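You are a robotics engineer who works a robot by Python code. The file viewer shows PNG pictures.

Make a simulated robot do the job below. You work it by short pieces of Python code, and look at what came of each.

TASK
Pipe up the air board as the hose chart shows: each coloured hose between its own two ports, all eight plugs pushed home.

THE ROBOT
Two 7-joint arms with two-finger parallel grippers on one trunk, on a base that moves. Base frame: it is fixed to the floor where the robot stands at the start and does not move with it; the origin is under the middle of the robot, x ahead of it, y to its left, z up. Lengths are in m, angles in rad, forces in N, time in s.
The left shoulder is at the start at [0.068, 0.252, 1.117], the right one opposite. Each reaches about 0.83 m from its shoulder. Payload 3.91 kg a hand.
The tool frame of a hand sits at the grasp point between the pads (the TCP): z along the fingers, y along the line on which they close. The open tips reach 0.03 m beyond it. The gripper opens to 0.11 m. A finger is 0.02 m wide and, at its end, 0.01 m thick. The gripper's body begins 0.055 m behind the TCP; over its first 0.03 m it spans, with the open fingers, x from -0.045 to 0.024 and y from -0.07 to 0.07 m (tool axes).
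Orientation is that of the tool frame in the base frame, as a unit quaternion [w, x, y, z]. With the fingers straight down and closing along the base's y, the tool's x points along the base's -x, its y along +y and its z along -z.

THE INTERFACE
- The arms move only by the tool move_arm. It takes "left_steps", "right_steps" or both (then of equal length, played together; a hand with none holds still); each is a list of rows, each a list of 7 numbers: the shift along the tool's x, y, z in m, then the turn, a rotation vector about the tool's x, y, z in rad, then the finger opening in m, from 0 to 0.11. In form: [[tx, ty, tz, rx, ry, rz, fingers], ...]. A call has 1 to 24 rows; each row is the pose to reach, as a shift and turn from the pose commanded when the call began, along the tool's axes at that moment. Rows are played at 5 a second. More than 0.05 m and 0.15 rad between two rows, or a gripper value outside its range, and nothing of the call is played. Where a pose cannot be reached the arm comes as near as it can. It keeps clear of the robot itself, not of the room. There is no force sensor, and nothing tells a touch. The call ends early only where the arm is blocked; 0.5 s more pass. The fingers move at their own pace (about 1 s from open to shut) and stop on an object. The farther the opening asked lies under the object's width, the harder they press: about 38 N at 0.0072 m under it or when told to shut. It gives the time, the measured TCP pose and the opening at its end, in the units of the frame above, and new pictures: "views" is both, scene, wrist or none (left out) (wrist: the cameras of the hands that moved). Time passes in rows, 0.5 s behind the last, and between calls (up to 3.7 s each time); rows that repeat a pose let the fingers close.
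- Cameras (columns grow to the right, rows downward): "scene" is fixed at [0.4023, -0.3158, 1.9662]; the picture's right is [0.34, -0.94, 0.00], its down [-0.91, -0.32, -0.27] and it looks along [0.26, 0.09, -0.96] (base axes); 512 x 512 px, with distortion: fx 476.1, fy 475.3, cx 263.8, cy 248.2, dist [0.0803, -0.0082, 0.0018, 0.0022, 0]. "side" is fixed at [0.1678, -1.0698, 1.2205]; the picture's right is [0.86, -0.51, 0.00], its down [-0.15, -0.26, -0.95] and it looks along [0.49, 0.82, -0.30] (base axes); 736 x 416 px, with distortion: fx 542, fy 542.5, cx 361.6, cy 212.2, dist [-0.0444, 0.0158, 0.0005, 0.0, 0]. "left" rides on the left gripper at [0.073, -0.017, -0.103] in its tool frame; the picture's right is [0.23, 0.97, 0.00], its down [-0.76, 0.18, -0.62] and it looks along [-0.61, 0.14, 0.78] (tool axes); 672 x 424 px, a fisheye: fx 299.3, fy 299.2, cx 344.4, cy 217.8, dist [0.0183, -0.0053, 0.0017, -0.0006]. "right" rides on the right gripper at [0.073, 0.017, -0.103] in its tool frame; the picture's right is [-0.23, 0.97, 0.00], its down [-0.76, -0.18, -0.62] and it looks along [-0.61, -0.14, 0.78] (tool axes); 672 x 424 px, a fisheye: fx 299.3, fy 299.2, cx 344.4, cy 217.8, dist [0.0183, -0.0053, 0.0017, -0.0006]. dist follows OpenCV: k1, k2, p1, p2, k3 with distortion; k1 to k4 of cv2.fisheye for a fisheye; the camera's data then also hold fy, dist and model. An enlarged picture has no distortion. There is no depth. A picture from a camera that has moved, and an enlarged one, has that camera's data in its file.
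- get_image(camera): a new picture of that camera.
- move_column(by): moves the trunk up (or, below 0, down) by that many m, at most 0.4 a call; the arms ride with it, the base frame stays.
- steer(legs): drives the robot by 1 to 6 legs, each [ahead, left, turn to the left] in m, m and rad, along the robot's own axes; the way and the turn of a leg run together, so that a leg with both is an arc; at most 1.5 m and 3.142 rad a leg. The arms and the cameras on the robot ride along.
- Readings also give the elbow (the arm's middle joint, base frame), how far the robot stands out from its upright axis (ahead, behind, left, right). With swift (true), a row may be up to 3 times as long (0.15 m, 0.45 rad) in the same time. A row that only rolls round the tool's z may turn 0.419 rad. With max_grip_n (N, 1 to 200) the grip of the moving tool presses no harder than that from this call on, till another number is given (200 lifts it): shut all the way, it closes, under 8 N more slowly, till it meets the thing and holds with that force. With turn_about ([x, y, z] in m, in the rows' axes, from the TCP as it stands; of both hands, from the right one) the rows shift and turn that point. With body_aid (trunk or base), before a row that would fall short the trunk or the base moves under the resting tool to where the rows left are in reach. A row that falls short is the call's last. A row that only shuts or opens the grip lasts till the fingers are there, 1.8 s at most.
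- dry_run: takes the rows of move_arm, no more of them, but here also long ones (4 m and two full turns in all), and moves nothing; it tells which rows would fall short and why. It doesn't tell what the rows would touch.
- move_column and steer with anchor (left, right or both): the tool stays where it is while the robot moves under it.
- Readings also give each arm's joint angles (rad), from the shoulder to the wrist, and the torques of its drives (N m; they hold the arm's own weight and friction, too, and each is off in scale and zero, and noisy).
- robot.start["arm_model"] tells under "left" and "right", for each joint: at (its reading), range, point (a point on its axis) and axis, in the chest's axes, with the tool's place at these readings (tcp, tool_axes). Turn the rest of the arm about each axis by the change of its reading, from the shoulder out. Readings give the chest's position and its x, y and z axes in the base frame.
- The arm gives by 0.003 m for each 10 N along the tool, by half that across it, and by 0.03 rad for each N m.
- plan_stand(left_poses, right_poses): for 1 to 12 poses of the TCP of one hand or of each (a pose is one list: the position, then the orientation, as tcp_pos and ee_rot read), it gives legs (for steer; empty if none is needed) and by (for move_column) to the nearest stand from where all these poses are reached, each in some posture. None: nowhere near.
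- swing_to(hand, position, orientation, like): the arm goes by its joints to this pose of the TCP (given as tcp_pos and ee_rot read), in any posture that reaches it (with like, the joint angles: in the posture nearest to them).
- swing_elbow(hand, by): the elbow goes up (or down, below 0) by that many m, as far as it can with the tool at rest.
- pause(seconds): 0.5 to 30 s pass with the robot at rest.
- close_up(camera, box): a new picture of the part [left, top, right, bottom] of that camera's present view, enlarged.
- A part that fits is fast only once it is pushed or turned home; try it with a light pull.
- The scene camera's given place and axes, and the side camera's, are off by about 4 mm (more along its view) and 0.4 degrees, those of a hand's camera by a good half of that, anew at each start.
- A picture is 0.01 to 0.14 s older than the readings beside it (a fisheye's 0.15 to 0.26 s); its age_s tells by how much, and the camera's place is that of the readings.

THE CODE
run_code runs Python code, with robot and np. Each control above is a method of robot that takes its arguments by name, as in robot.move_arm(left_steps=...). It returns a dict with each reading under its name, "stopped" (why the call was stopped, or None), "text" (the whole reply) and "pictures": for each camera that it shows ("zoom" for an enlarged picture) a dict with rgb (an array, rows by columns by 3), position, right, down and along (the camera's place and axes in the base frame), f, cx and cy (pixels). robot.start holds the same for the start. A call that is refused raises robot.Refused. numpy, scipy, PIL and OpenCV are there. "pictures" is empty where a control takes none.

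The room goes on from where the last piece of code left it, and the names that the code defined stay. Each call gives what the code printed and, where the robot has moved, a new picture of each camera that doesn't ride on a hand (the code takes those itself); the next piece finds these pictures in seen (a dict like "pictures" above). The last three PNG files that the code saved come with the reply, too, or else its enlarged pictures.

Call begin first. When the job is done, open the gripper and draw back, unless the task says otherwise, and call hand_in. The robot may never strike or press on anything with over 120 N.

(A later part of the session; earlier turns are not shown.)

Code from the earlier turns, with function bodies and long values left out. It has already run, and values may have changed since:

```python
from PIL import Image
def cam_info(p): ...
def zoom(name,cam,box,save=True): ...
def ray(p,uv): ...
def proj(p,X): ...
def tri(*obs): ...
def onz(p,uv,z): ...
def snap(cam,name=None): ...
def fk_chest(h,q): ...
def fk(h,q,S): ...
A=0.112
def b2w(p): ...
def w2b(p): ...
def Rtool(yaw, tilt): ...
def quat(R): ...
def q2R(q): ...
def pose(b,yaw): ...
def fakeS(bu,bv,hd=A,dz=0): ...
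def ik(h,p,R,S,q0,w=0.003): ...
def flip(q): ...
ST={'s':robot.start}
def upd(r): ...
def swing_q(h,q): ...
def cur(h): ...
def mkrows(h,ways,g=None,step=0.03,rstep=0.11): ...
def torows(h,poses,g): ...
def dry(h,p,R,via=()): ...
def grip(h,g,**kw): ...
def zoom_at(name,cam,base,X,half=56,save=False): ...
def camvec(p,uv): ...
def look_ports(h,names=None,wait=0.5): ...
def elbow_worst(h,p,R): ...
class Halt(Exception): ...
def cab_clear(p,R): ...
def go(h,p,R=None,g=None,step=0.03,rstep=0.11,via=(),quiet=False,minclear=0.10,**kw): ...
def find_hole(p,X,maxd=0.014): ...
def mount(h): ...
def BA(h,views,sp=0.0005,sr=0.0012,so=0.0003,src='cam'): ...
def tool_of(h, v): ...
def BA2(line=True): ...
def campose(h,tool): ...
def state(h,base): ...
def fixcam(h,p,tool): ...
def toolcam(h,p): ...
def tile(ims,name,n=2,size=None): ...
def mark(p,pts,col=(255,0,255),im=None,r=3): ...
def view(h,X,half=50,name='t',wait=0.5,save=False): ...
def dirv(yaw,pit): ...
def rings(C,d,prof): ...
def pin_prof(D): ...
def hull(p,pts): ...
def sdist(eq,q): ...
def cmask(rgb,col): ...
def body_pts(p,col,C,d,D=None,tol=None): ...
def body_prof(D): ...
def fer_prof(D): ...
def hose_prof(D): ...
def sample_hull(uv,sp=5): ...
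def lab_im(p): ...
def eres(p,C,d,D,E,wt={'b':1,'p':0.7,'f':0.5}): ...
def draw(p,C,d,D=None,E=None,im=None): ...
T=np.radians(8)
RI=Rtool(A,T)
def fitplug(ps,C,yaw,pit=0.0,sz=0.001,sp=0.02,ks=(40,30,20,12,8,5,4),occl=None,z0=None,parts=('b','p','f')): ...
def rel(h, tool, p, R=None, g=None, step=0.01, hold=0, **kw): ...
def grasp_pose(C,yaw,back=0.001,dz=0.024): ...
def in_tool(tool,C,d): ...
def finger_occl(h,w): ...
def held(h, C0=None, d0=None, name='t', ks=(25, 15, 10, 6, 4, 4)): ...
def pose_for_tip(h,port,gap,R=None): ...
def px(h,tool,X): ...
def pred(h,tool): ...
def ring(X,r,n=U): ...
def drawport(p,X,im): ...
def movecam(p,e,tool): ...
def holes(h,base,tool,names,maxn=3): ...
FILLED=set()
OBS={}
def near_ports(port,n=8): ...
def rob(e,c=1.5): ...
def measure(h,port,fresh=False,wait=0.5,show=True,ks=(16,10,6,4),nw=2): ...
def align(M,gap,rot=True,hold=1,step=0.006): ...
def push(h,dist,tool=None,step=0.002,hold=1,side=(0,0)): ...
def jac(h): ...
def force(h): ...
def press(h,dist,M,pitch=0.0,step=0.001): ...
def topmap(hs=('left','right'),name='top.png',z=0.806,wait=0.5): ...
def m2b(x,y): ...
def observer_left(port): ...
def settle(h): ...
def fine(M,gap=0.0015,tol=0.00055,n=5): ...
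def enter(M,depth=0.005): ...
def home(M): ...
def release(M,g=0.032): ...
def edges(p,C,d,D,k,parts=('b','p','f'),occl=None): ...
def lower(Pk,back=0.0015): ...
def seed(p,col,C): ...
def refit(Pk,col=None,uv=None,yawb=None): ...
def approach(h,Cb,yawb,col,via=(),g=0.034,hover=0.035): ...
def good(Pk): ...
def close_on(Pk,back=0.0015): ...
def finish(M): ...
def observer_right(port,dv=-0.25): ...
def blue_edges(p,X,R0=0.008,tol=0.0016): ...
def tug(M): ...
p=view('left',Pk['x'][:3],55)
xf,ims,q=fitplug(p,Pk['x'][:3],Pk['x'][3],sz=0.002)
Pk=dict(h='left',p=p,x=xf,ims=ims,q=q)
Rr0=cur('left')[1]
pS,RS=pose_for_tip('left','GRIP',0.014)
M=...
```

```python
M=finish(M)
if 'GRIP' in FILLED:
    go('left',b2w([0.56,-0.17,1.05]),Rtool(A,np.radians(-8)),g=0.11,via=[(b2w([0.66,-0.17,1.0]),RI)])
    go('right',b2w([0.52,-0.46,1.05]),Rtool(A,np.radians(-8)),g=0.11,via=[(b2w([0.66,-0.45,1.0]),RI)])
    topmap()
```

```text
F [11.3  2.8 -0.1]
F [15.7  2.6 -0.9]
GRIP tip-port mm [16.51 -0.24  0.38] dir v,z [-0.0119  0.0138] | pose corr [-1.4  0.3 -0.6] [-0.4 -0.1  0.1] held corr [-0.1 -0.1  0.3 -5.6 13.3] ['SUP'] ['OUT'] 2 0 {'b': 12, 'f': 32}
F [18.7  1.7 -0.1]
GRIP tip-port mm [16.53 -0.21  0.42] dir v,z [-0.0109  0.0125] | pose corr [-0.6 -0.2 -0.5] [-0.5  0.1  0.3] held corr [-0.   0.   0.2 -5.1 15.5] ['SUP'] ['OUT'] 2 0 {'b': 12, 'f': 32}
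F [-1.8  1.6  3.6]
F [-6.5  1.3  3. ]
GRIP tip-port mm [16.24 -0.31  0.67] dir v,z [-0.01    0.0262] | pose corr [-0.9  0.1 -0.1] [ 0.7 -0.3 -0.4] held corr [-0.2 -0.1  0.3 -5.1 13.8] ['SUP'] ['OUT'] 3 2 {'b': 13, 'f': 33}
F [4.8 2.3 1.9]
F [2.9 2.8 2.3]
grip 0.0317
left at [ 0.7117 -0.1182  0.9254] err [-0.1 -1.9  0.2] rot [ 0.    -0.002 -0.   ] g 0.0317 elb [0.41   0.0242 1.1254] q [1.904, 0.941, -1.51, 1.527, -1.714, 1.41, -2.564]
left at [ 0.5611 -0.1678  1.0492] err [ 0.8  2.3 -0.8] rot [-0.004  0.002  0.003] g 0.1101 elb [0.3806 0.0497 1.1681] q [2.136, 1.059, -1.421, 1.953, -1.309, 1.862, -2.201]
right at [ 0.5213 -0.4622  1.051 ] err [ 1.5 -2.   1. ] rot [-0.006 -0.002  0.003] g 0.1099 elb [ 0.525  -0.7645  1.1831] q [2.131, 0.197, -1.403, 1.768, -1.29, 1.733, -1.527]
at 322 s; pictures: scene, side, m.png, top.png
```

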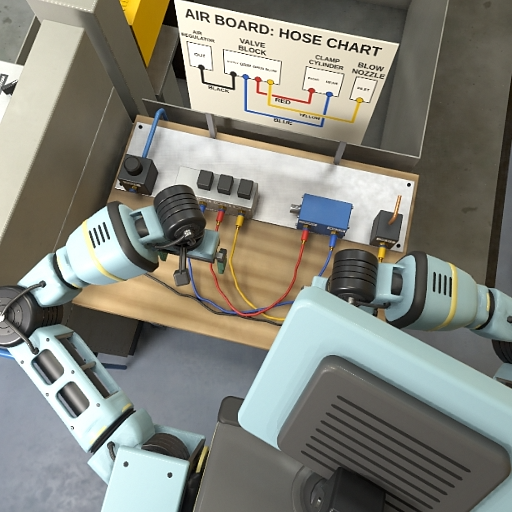

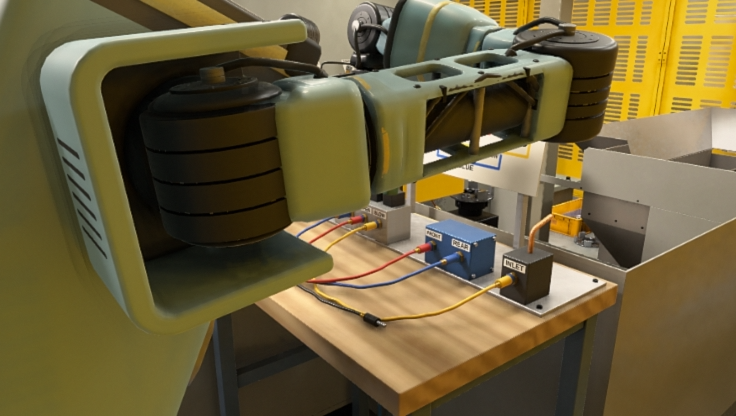

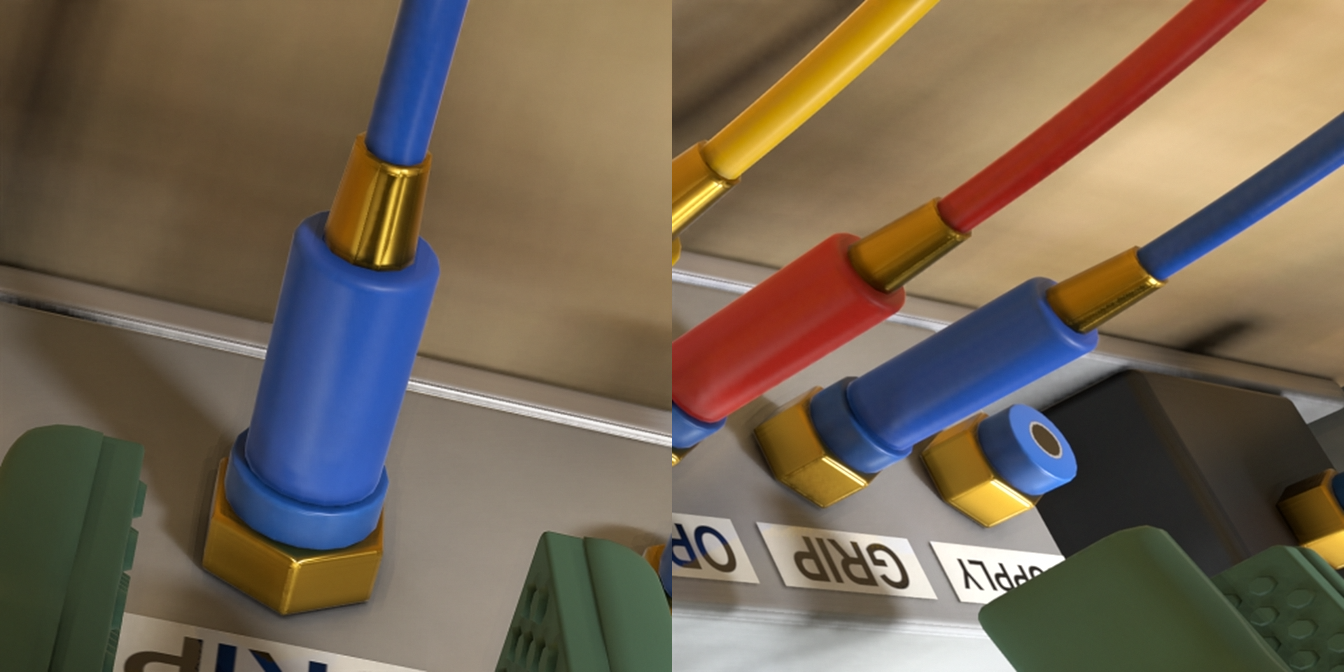

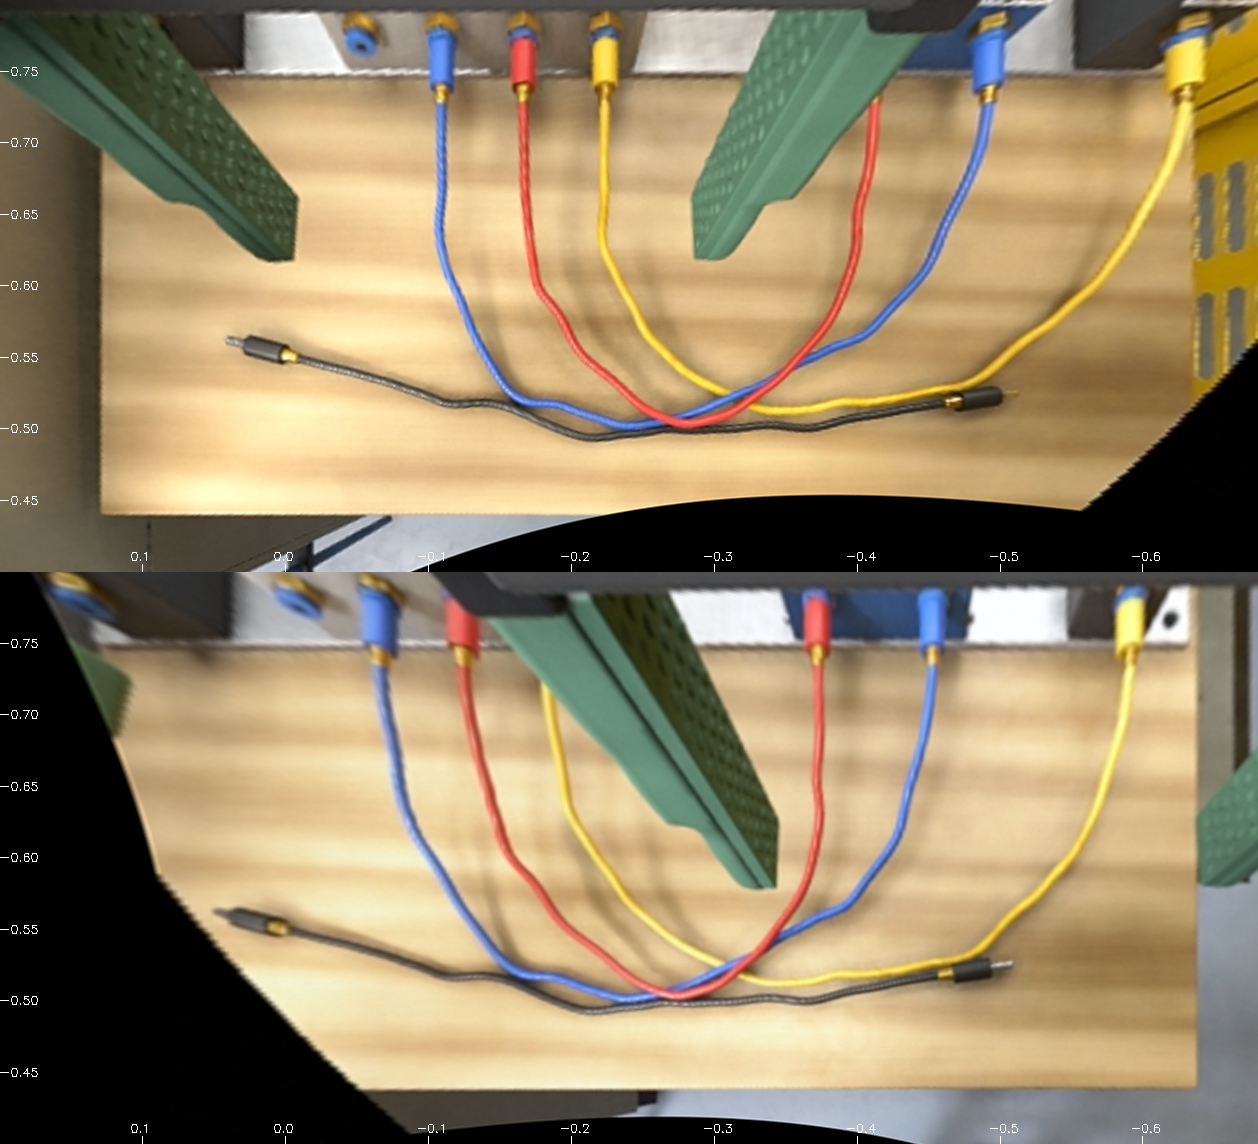

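```python
go('right',b2w([0.64,-0.66,1.03]),RI,g=0.0)
go('left',b2w([0.66,-0.25,1.03]),RI,g=0.034)
s=ST['s'];qn=np.array(s['left_joint angles']);qa=qn.copy();qa[5]=0.55;qb=flip(qa);qc=flip(qn)
for a,b in[(qn,qa),(qa,qb),(qb,qc)]:
    for t in[0.33,0.66,1]:
        p,R,pts=fk('left',a+(b-a)*t,s);print(w2b(p),w2b(pts[3]),w2b(pts[5]))
print(qa,qb,qc)
for P in[pose([0.556,0.015,0.83],np.pi/2-0.25),pose([0.72,0.063,0.875],0),pose([0.49,-0.35,0.83],-np.pi/2+0.1),pose([0.72,-0.067,0.875],0)]:
    q,e,m,el=ik('left',np.array(P[:3]),q2R(P[3:]),s,qc);print(np.round(q,2),round(e,4),round(m,2),w2b(el),cab_clear(np.array(P[:3]),q2R(P[3:])))
```

```text
right at [ 0.641  -0.6606  1.0262] err [ 1.  -0.5 -3.8] rot [0.004 0.007 0.001] g 0.0 elb [ 0.4622 -0.9258  1.1657] q [2.114, 0.723, -1.456, 1.857, -1.583, 1.655, -2.005]
left at [ 0.6605 -0.2502  1.0277] err [ 0.5 -0.1 -2.3] rot [ 0.008  0.008 -0.001] g 0.0341 elb [ 0.4511 -0.0094  1.1647] q [2.133, 0.784, -1.463, 1.787, -1.585, 1.662, -2.145]
[ 0.6963 -0.3069  1.0461] [ 0.4495 -0.0102  1.1662] [ 0.6355 -0.2513  1.2173]
[ 0.7232 -0.3569  1.0859] [ 0.4495 -0.0102  1.1662] [ 0.6355 -0.2513  1.2173]
[ 0.7387 -0.3936  1.1452] [ 0.4495 -0.0102  1.1662] [ 0.6355 -0.2513  1.2173]
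[ 0.7113 -0.4253  1.2251] [ 0.4495 -0.0102  1.1662] [ 0.6355 -0.2513  1.2173]
[ 0.7607 -0.3932  1.2342] [ 0.4495 -0.0102  1.1662] [ 0.6355 -0.2513  1.2173]
[ 0.7387 -0.3936  1.1452] [ 0.4495 -0.0102  1.1662] [ 0.6355 -0.2513  1.2173]
[ 0.7238 -0.3582  1.0875] [ 0.4495 -0.0102  1.1662] [ 0.6355 -0.2513  1.2173]
[ 0.6972 -0.3086  1.047 ] [ 0.4495 -0.0102  1.1662] [ 0.6355 -0.2513  1.2173]
[ 0.6613 -0.2496  1.0291] [ 0.4495 -0.0102  1.1662] [ 0.6355 -0.2513  1.2173]
[ 2.133  0.784 -1.463  1.787 -1.585  0.55  -2.145] [ 2.133   0.784  -1.463   1.787   1.5566 -0.55    0.9966] [ 2.133   0.784  -1.463   1.787   1.5566 -1.662   0.9966]
[ 1.41  1.39 -1.23  1.86  1.25 -1.37  1.82] 0.0 0.64 [0.2707 0.0976 1.0949] (np.float64(0.10364245078879222), np.float64(0.43123779485983))
[ 1.75  1.02 -1.32  1.08  1.43 -1.36  0.04] 0.0 0.65 [0.3864 0.0445 1.0887] (np.float64(0.13526005974444785), np.float64(0.5805870568371145))
[ 1.71  0.75 -1.64  2.25  1.19 -1.36  0.05] 0.0 0.26 [ 0.4443 -0.0198  1.0517] (np.float64(0.20046832758796396), np.float64(0.33100707754600106))
[ 1.79  0.97 -1.42  1.4   1.38 -1.37  0.43] 0.0 0.64 [0.4025 0.0326 1.0903] (np.float64(0.14778142852221957), np.float64(0.5282909576328302))
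at 326 s; pictures: scene, side
```

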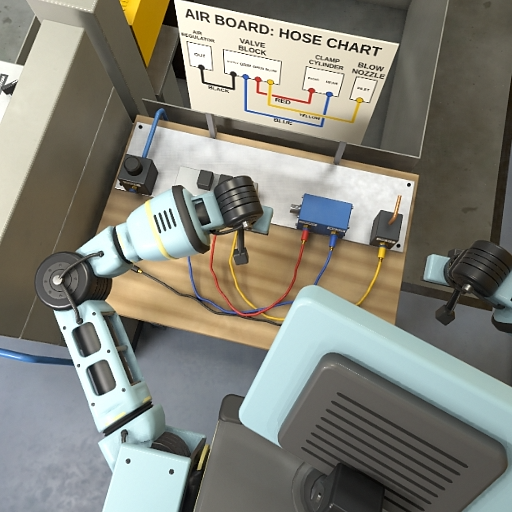

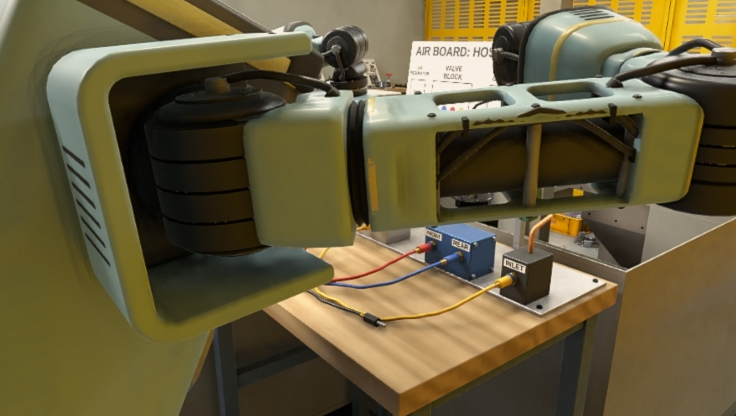

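```python
for q in[qa,qb,qc]:
    try: r=swing_q('left',q)
    except robot.Refused as e: print('refused',e);break
    if r['stopped']: break
print(w2b(ST['s']['left_elbow']),ST['s']['chest position'])
```

```text
[0.7784, -0.3089, 1.1469] [2.152, 0.785, -1.491, 1.787, -1.574, 0.532, -2.143] 328.1
[0.7773, -0.3084, 1.1468] [2.087, 0.782, -1.391, 1.792, 1.522, -0.593, 1.007] 333.1
[0.6866, -0.1735, 1.0247] [2.087, 0.784, -1.424, 1.784, 1.532, -1.674, 0.988] 335.3
[ 0.4473 -0.0114  1.1573] [0.2295, -0.4544, 1.1511]
at 335 s; pictures: scene, side
```

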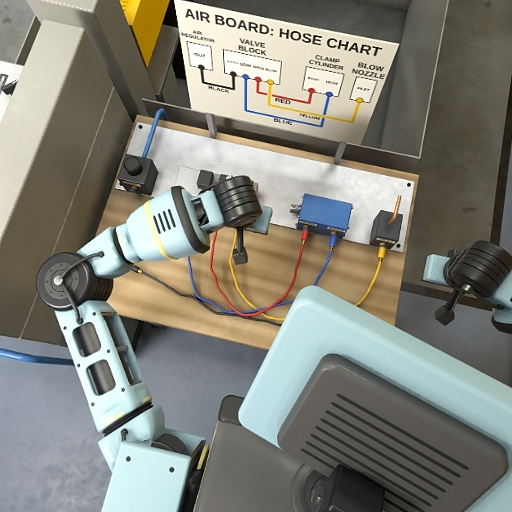

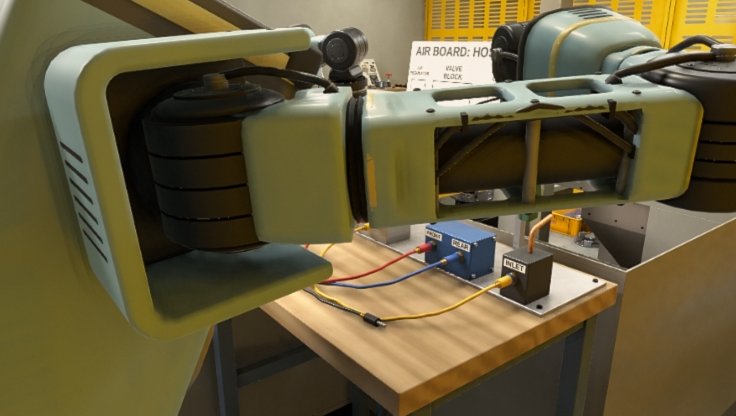

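```python
Pk=approach('left',m2b(264,349),np.pi/2-0.25,'K',via=[(b2w([0.63,-0.12,0.96]),Rtool(A+0.7,T)),(b2w([0.57,-0.01,0.90]),Rtool(A+1.3,T))])
Image.fromarray(Pk['p']['base']['rgb']).save('u.png')
go('right',b2w([0.70,-0.345,0.945]),Rtool(A+0.6,np.radians(35)),g=0.0,via=[(b2w([0.68,-0.45,0.99]),Rtool(A+0.4,np.radians(25)))])
if good(Pk): Pk=lower(Pk)
else: tile(Pk['ims'],'t.png',1)
```

```text
left at [0.5507 0.0132 0.8715] err [-4.1  1.8  4. ] rot [ 0.002 -0.002  0.003] g 0.0341 elb [0.2649 0.1018 1.1188] q [1.716, 1.438, -1.477, 1.922, 1.316, -1.417, 1.836]
plug [0.5545 0.0161 0.8069] yaw 1.3125472676181549 pit 0.008504023063160072 (175, np.float64(0.078))
right at [ 0.6991 -0.3433  0.9453] err [-1.1  1.6  0.3] rot [-0.001  0.004 -0.001] g 0.0 elb [ 0.5265 -0.7031  1.1108] q [1.951, 0.01, -1.585, 1.405, -2.115, 1.136, -2.229]
plug [0.5543 0.0155 0.8083] yaw 1.3136169065822199 (214, np.float64(0.088)) in tool [-1.1  2.1 28.6] [-0.9892 -0.0003  0.1467]
at 344 s; pictures: scene, side, u.png, t.png
```

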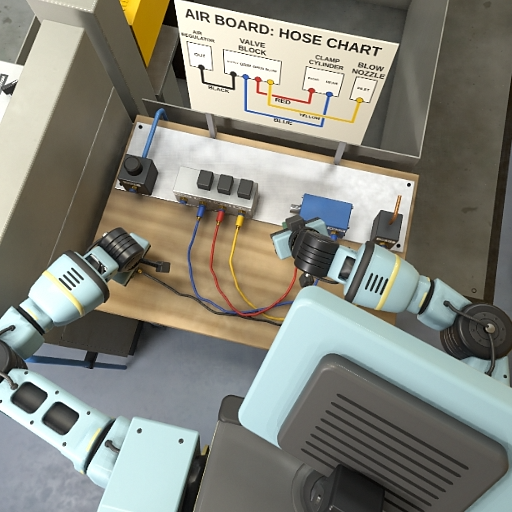

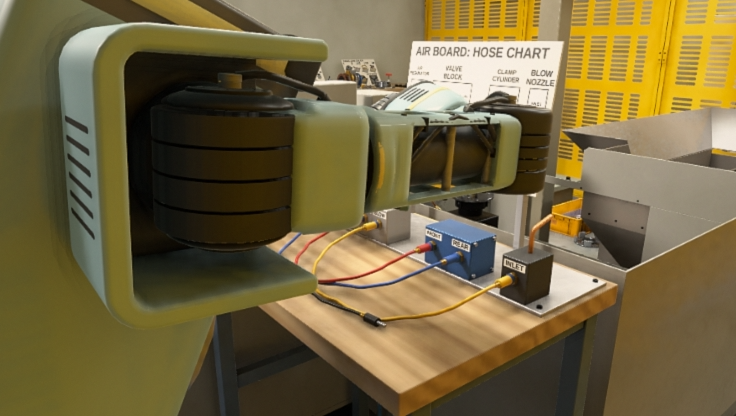

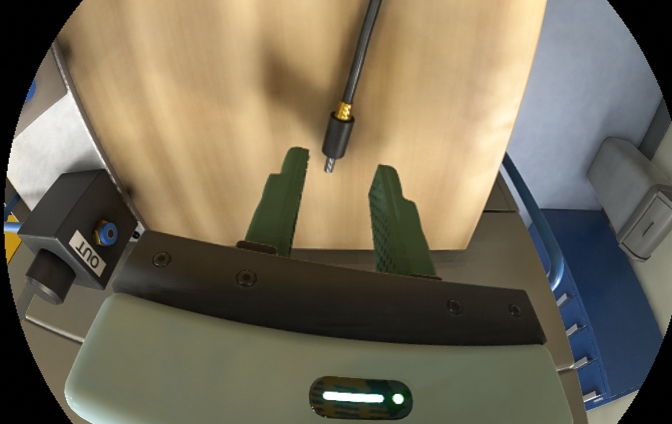

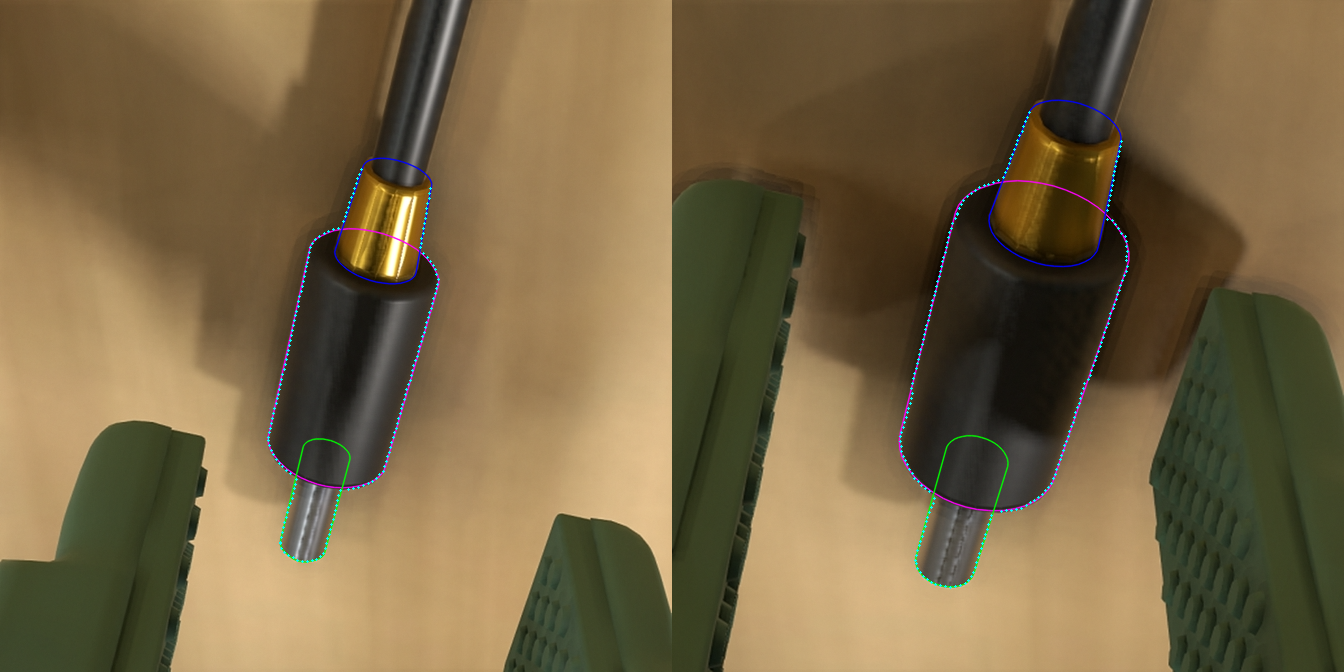

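```python
i1=close_on(Pk)
Rr0=cur('left')[1]
go('left',b2w([0.57,0.012,0.885]),Rr0,step=0.012)
go('left',b2w([0.655,0.03,0.89]),Rtool(A+0.4,T),step=0.012,rstep=0.08)
pS,RS=pose_for_tip('left','OUT',0.014)
go('left',pS,RS,step=0.008,rstep=0.06)
settle('left')
M=measure('left','OUT',fresh=True);Image.fromarray(OBS['right'][1]['rgb']).save('u.png')
```

```text
grip 0.0131
held C [-1.42  0.01 23.56] tip(level) [ 33.59   0.04 -23.05] yaw,pit [0.0012 0.0028] (141, np.float64(0.105)) w 0.0131
left at [0.568  0.0138 0.8839] err [-2.2  1.6 -1.1] rot [0. 0. 0.] g 0.0131 elb [0.2761 0.0978 1.1191] q [1.716, 1.4, -1.421, 1.864, 1.337, -1.459, 1.796]
left at [0.6556 0.0291 0.8928] err [ 0.7 -0.8  2.8] rot [-0.004  0.002 -0.006] g 0.0131 elb [0.3297 0.0801 1.1129] q [1.824, 1.23, -1.468, 1.527, 1.419, -1.365, 0.702]
left at [0.6882 0.0622 0.8721] err [ 1.8 -0.8 -2. ] rot [-0.    -0.001  0.006] g 0.0131 elb [0.3571 0.0655 1.1052] q [1.833, 1.148, -1.504, 1.264, 1.511, -1.292, 0.12]
OUT tip-port mm [-14.75   0.29  -1.69] dir v,z [ 0.0094 -0.0072] | pose corr [-0.7  0.5 -0.1] [ 0.3 -0.   0.8] held corr [ -0.3   0.1   0.5   0.  -11.1] ['SUP'] ['OUT', 'SUP'] 35 24 {'b': 10, 'p': 40, 'f': 25}
at 353 s; pictures: scene, side, m.png, u.png
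```

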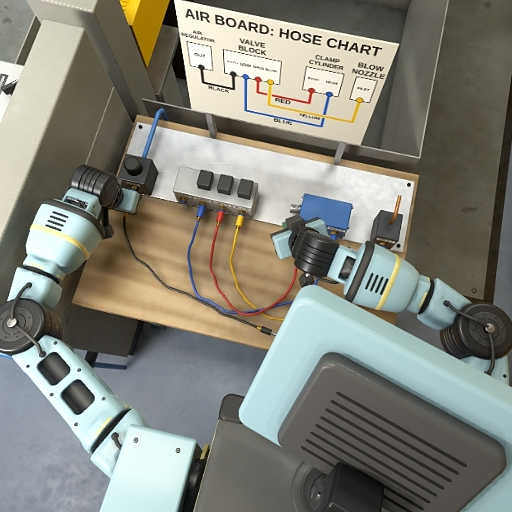

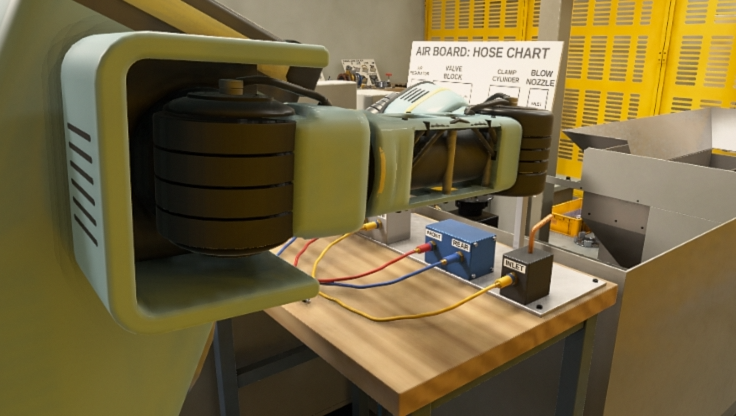

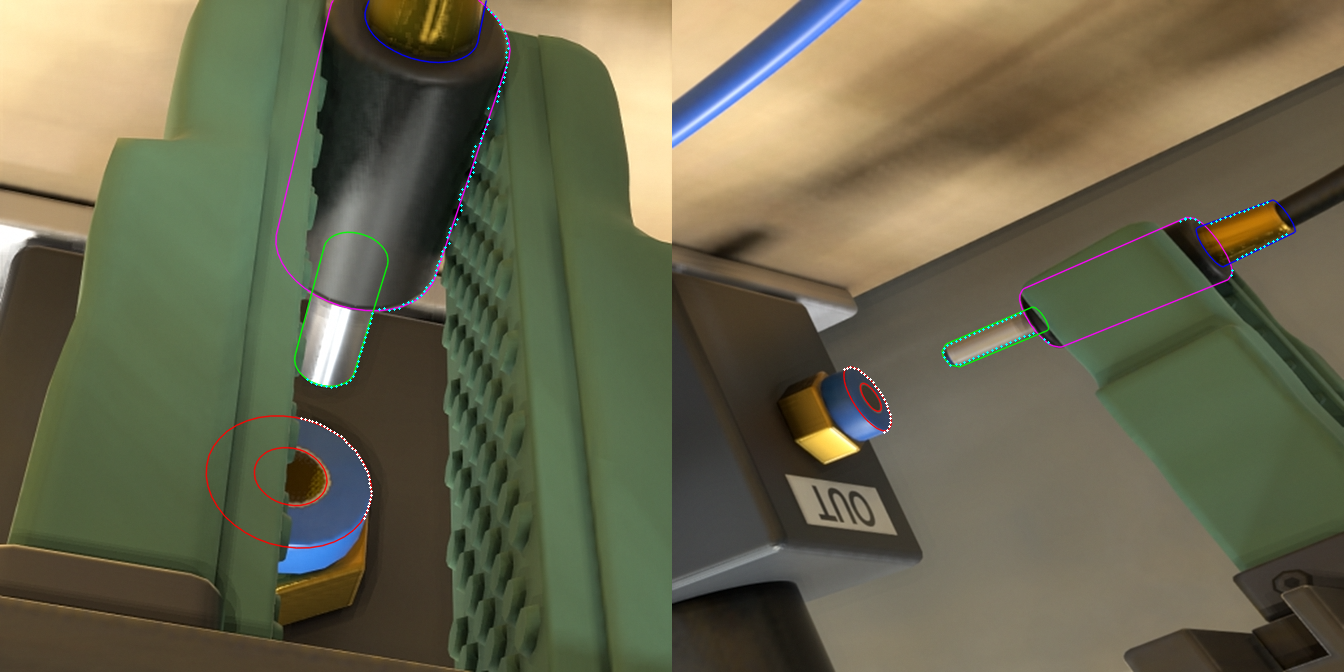

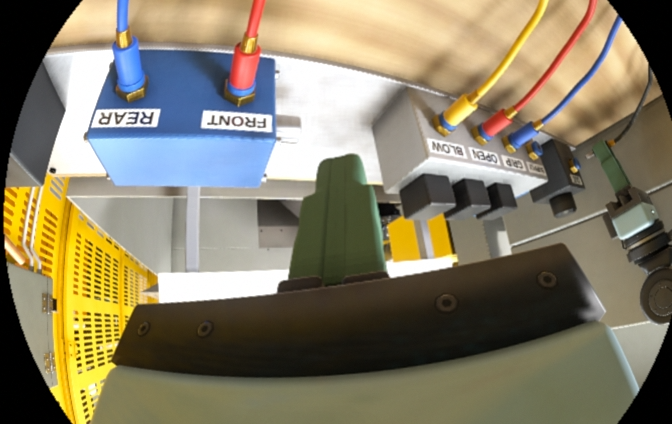

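```python
M=fine(M)
if np.hypot(*M['off'][1:])<0.0007: M=enter(M)
```

```text
OUT tip-port mm [-2.12  0.59 -0.21] dir v,z [ 0.0009 -0.0033] | pose corr [-0.3  0.3 -0.5] [-0.  -0.2  0.6] held corr [-0.3 -0.1  0.4  6.5 -2.8] ['SUP'] ['SUP'] 23 8 {'b': 8, 'p': 38, 'f': 25}
OUT tip-port mm [-1.   -0.31 -0.22] dir v,z [ 0.0015 -0.0034] | pose corr [-0.4 -0.   0.3] [-0.1 -0.2  0.6] held corr [-0.1 -0.   0.1  0.7 -1.2] ['SUP'] ['SUP'] 26 7 {'b': 9, 'p': 38, 'f': 24}
F [ 1.8 -1.5  0. ]
OUT tip-port mm [ 4.29  0.12 -0.61] dir v,z [ 0.0047 -0.0145] | pose corr [-0.1  0.1 -0.7] [-0.  -0.4  0.7] held corr [  0.1   0.   -0.1   2.  -10.8] ['SUP'] ['SUP'] 21 0 {'b': 9, 'p': 25, 'f': 24}
at 357 s; pictures: scene, side, m.png
```

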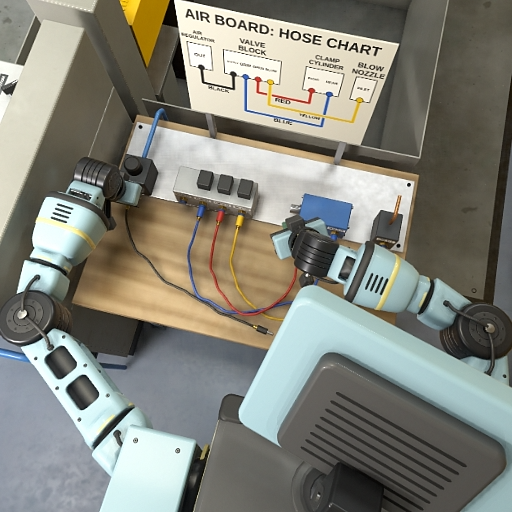

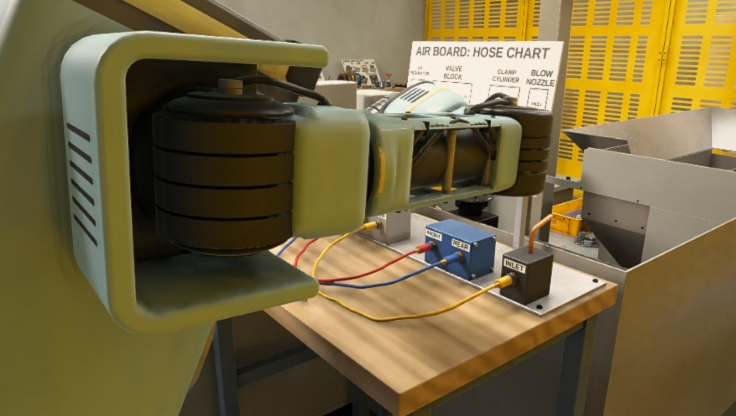

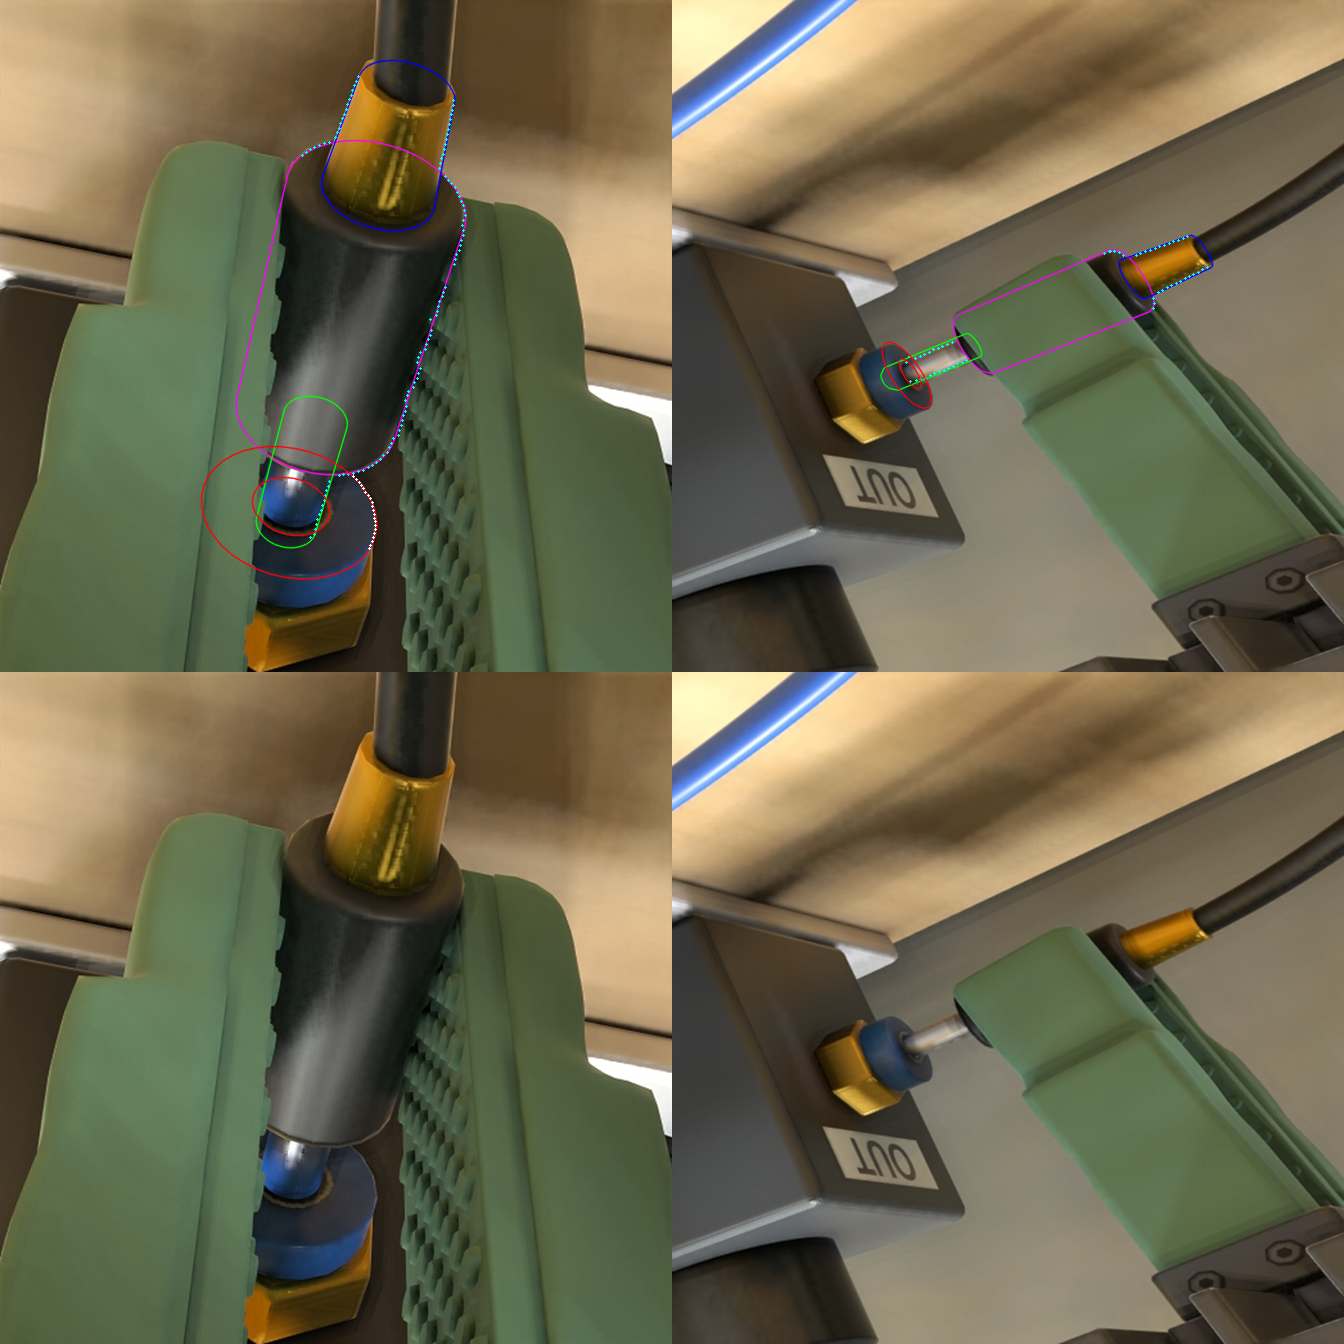

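```python
M=finish(M)
if 'OUT' in FILLED:
    go('right',b2w([0.66,-0.62,1.0]),RI,g=0.0,via=[(b2w([0.69,-0.42,0.99]),Rtool(A+0.4,np.radians(25)))])
    go('left',b2w([0.53,-0.25,1.0]),Rtool(A,np.radians(-8)),g=0.11,via=[(b2w([0.69,-0.03,0.96]),RI),(b2w([0.66,-0.22,0.98]),RI)])
    topmap(('left',))
```

```text
F [11.6  0.3 -1.7]
F [13.7  0.1 -1.5]
OUT tip-port mm [16.41 -0.58 -0.29] dir v,z [ 0.0008 -0.0041] | pose corr [-0.5  0.1 -0.5] [-0.3  0.5  1.1] held corr [-0.3 -0.2  0.3 -3.5 -0.3] ['SUP'] ['SUP'] 0 0 {'b': 10, 'f': 23}
F [18.6  1.8 -0.3]
OUT tip-port mm [16.47 -0.36 -0.17] dir v,z [-0.0009 -0.0059] | pose corr [-0.5 -0.1 -0.5] [-0.5  0.6  1.2] held corr [-0.2 -0.1  0.2 -3.8  6.3] ['SUP'] ['SUP'] 0 0 {'b': 11, 'f': 23}
F [-1.6 -1.5  0.7]
F [-6.8 -3.5  1.4]
OUT tip-port mm [16.25 -0.46  0.22] dir v,z [0.0026 0.0172] | pose corr [-0.1 -0.5 -0.3] [ 0.6 -0.2  0.4] held corr [-0.1 -0.2  0.1 -4.9  9.8] ['SUP'] ['SUP'] 0 1 {'b': 9, 'f': 24}
F [ 5.8 -0.8 -2.3]
F [ 1.6 -3.8 -0.4]
grip 0.0324
left at [0.7115 0.0632 0.9235] err [-0.5  3.  -0.6] rot [-0.    -0.     0.004] g 0.0324 elb [0.3728 0.0565 1.1192] q [1.939, 1.089, -1.489, 1.168, 1.522, -1.395, 0.066]
right at [ 0.6602 -0.6199  1.    ] err [0.1 0.1 0. ] rot [ 0.006 -0.002  0.007] g 0.0 elb [ 0.4863 -0.8924  1.1524] q [2.065, 0.599, -1.464, 1.768, -1.651, 1.627, -1.984]
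left at [ 0.5282 -0.2511  0.9985] err [-1.6 -1.3 -1.5] rot [ 0.006 -0.003  0.006] g 0.1101 elb [0.4183 0.0236 1.1483] q [2.075, 0.922, -1.449, 2.128, 1.796, -1.738, 1.232]
at 376 s; pictures: scene, side, m.png, top.png
```

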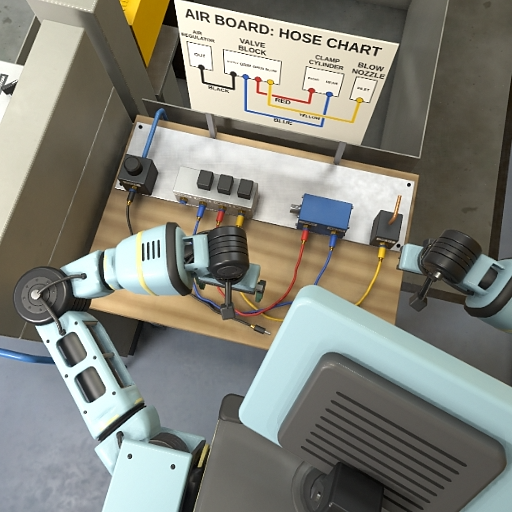

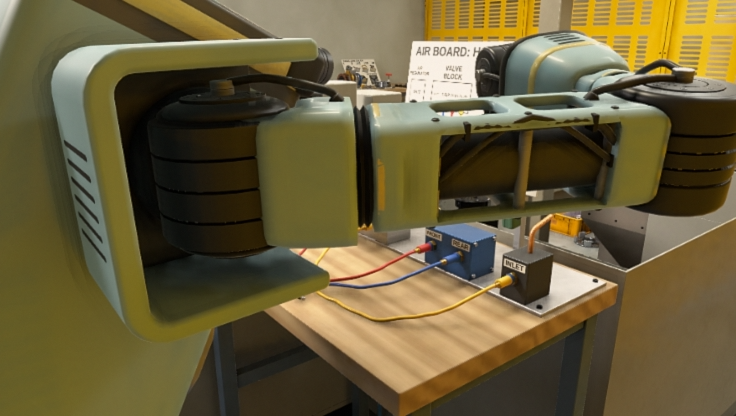

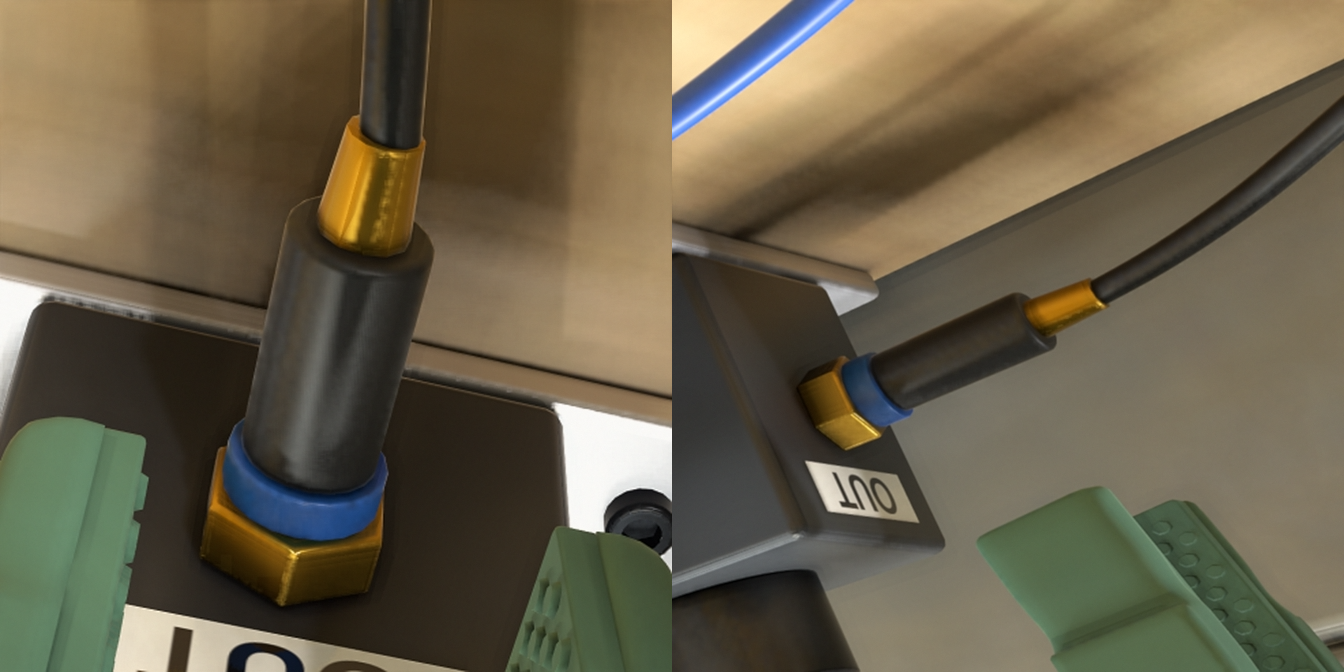

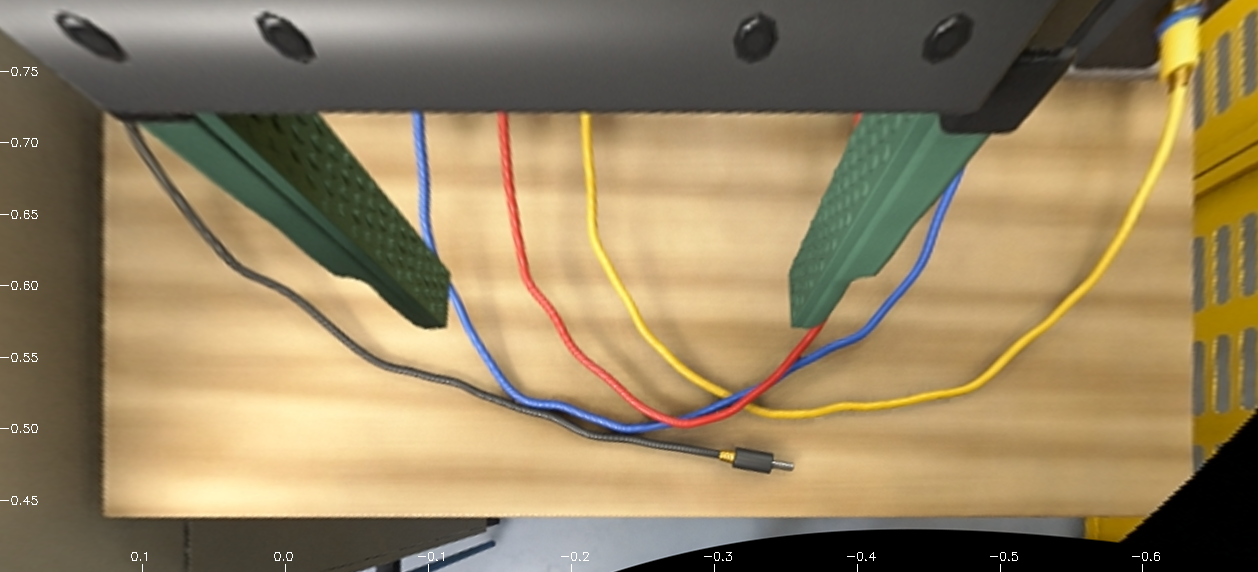

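```python
Cb=m2b(753,461);yb=-np.pi/2-0.14
pg,Rg=grasp_pose(b2w(Cb),A+yb)
via=[(b2w([0.50,-0.30,0.93]),Rtool(A-1.0,T))]
r=dry('left',pg,Rg,via)
if 'every row' in r['text']:
    Pk=approach('left',Cb,yb,'K',via=via,g=0.028)
    Image.fromarray(Pk['p']['base']['rgb']).save('u.png')
    if good(Pk): Pk=lower(Pk)
    else: tile(Pk['ims'],'t.png',1)
```

```text
every row is in reach
left at [ 0.4806 -0.3202  0.868 ] err [2.4 2.8 0.5] rot [ 0.001  0.003 -0.006] g 0.0275 elb [0.4265 0.0087 1.0814] q [1.806, 0.857, -1.613, 2.335, 1.347, -1.386, -0.237]
plug [ 0.4783 -0.3264  0.8065] yaw -1.740508259839075 pit 0.010575142283061147 (174, np.float64(0.09))
plug [ 0.4776 -0.3257  0.8075] yaw -1.744758488508857 (214, np.float64(0.081)) in tool [ 0.7  0.9 30.9] [-0.9902 -0.0057  0.1394]
at 382 s; pictures: scene, side, u.png, t.png
```

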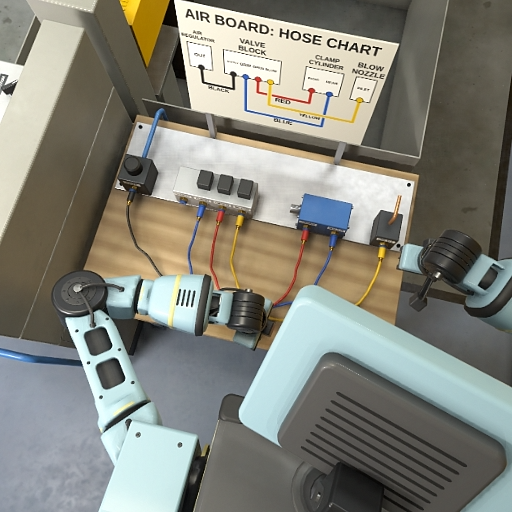

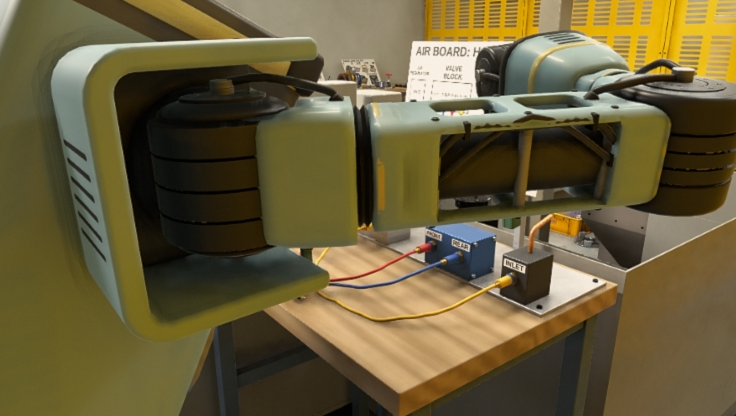

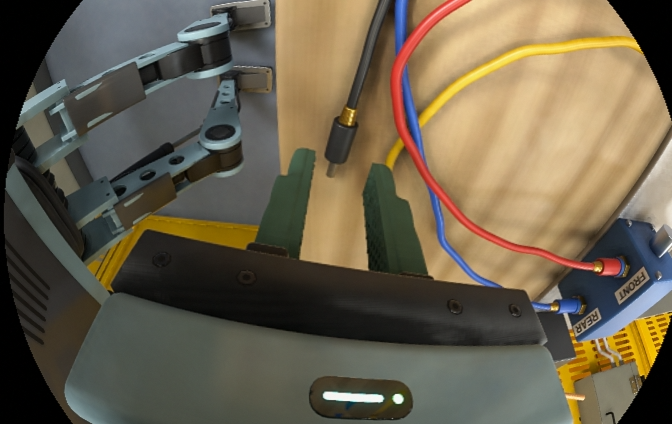

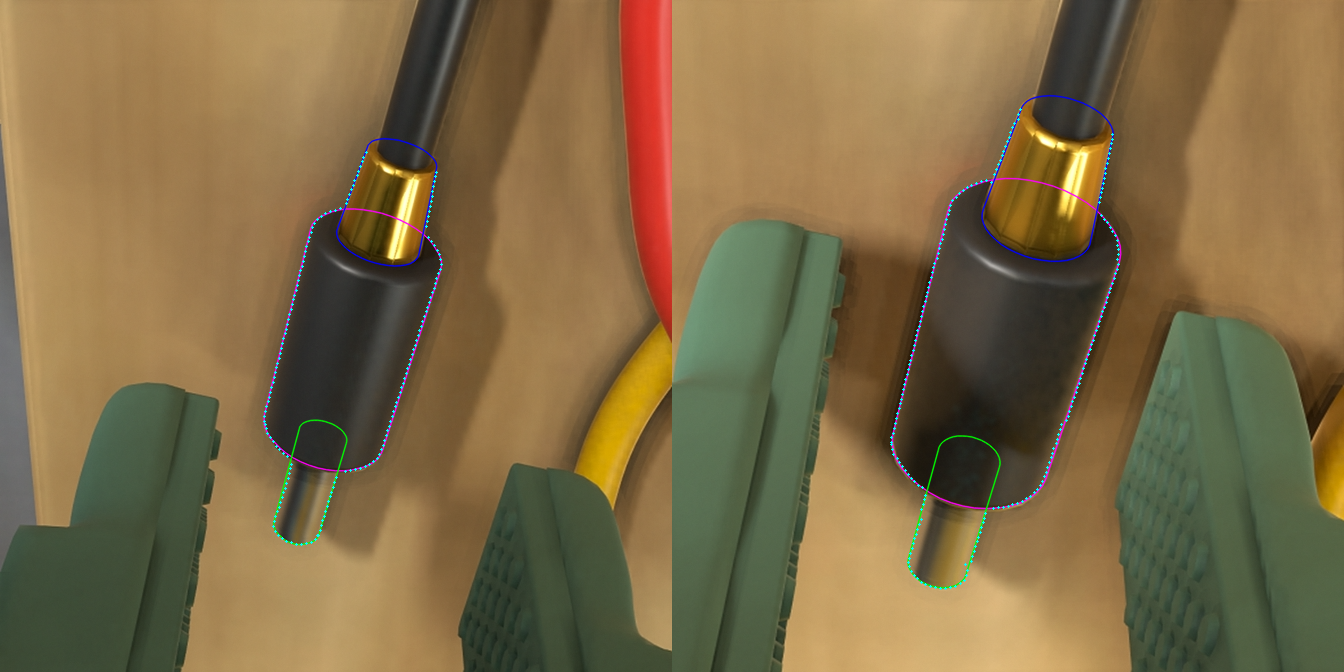

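```python
Pk['x'][2]=0.8085
i1=close_on(Pk)
Rr0=cur('left')[1]
go('left',b2w([0.472,-0.305,0.88]),Rr0,step=0.012)
go('left',b2w([0.53,-0.25,0.92]),Rtool(A-0.9,T),step=0.012,rstep=0.07)
go('left',b2w([0.61,-0.16,0.93]),Rtool(A-0.2,T),step=0.012,rstep=0.07)
snap('left','u')
```

```text
grip 0.0135
held C [-0.55 -0.   25.05] tip(level) [ 32.93   0.02 -24.72] yaw,pit [0.0009 0.0001] (150, np.float64(0.094)) w 0.0135
left at [ 0.472  -0.3084  0.8779] err [ 0.4 -3.4 -2.1] rot [0. 0. 0.] g 0.0135 elb [0.4157 0.0198 1.0904] q [1.82, 0.913, -1.611, 2.374, 1.363, -1.388, -0.281]
left at [ 0.5311 -0.2489  0.9205] err [1.  1.2 0.5] rot [-0.008 -0.002  0.001] g 0.0135 elb [0.3803 0.0516 1.1106] q [1.888, 1.063, -1.504, 2.288, 1.431, -1.429, 0.325]
left at [ 0.6107 -0.1602  0.9327] err [ 0.7 -0.1  2.7] rot [0.006 0.003 0.002] g 0.0135 elb [0.3647 0.0617 1.1199] q [1.899, 1.117, -1.468, 2.002, 1.419, -1.478, 0.684]
at 390 s; pictures: scene, side, u.png
```

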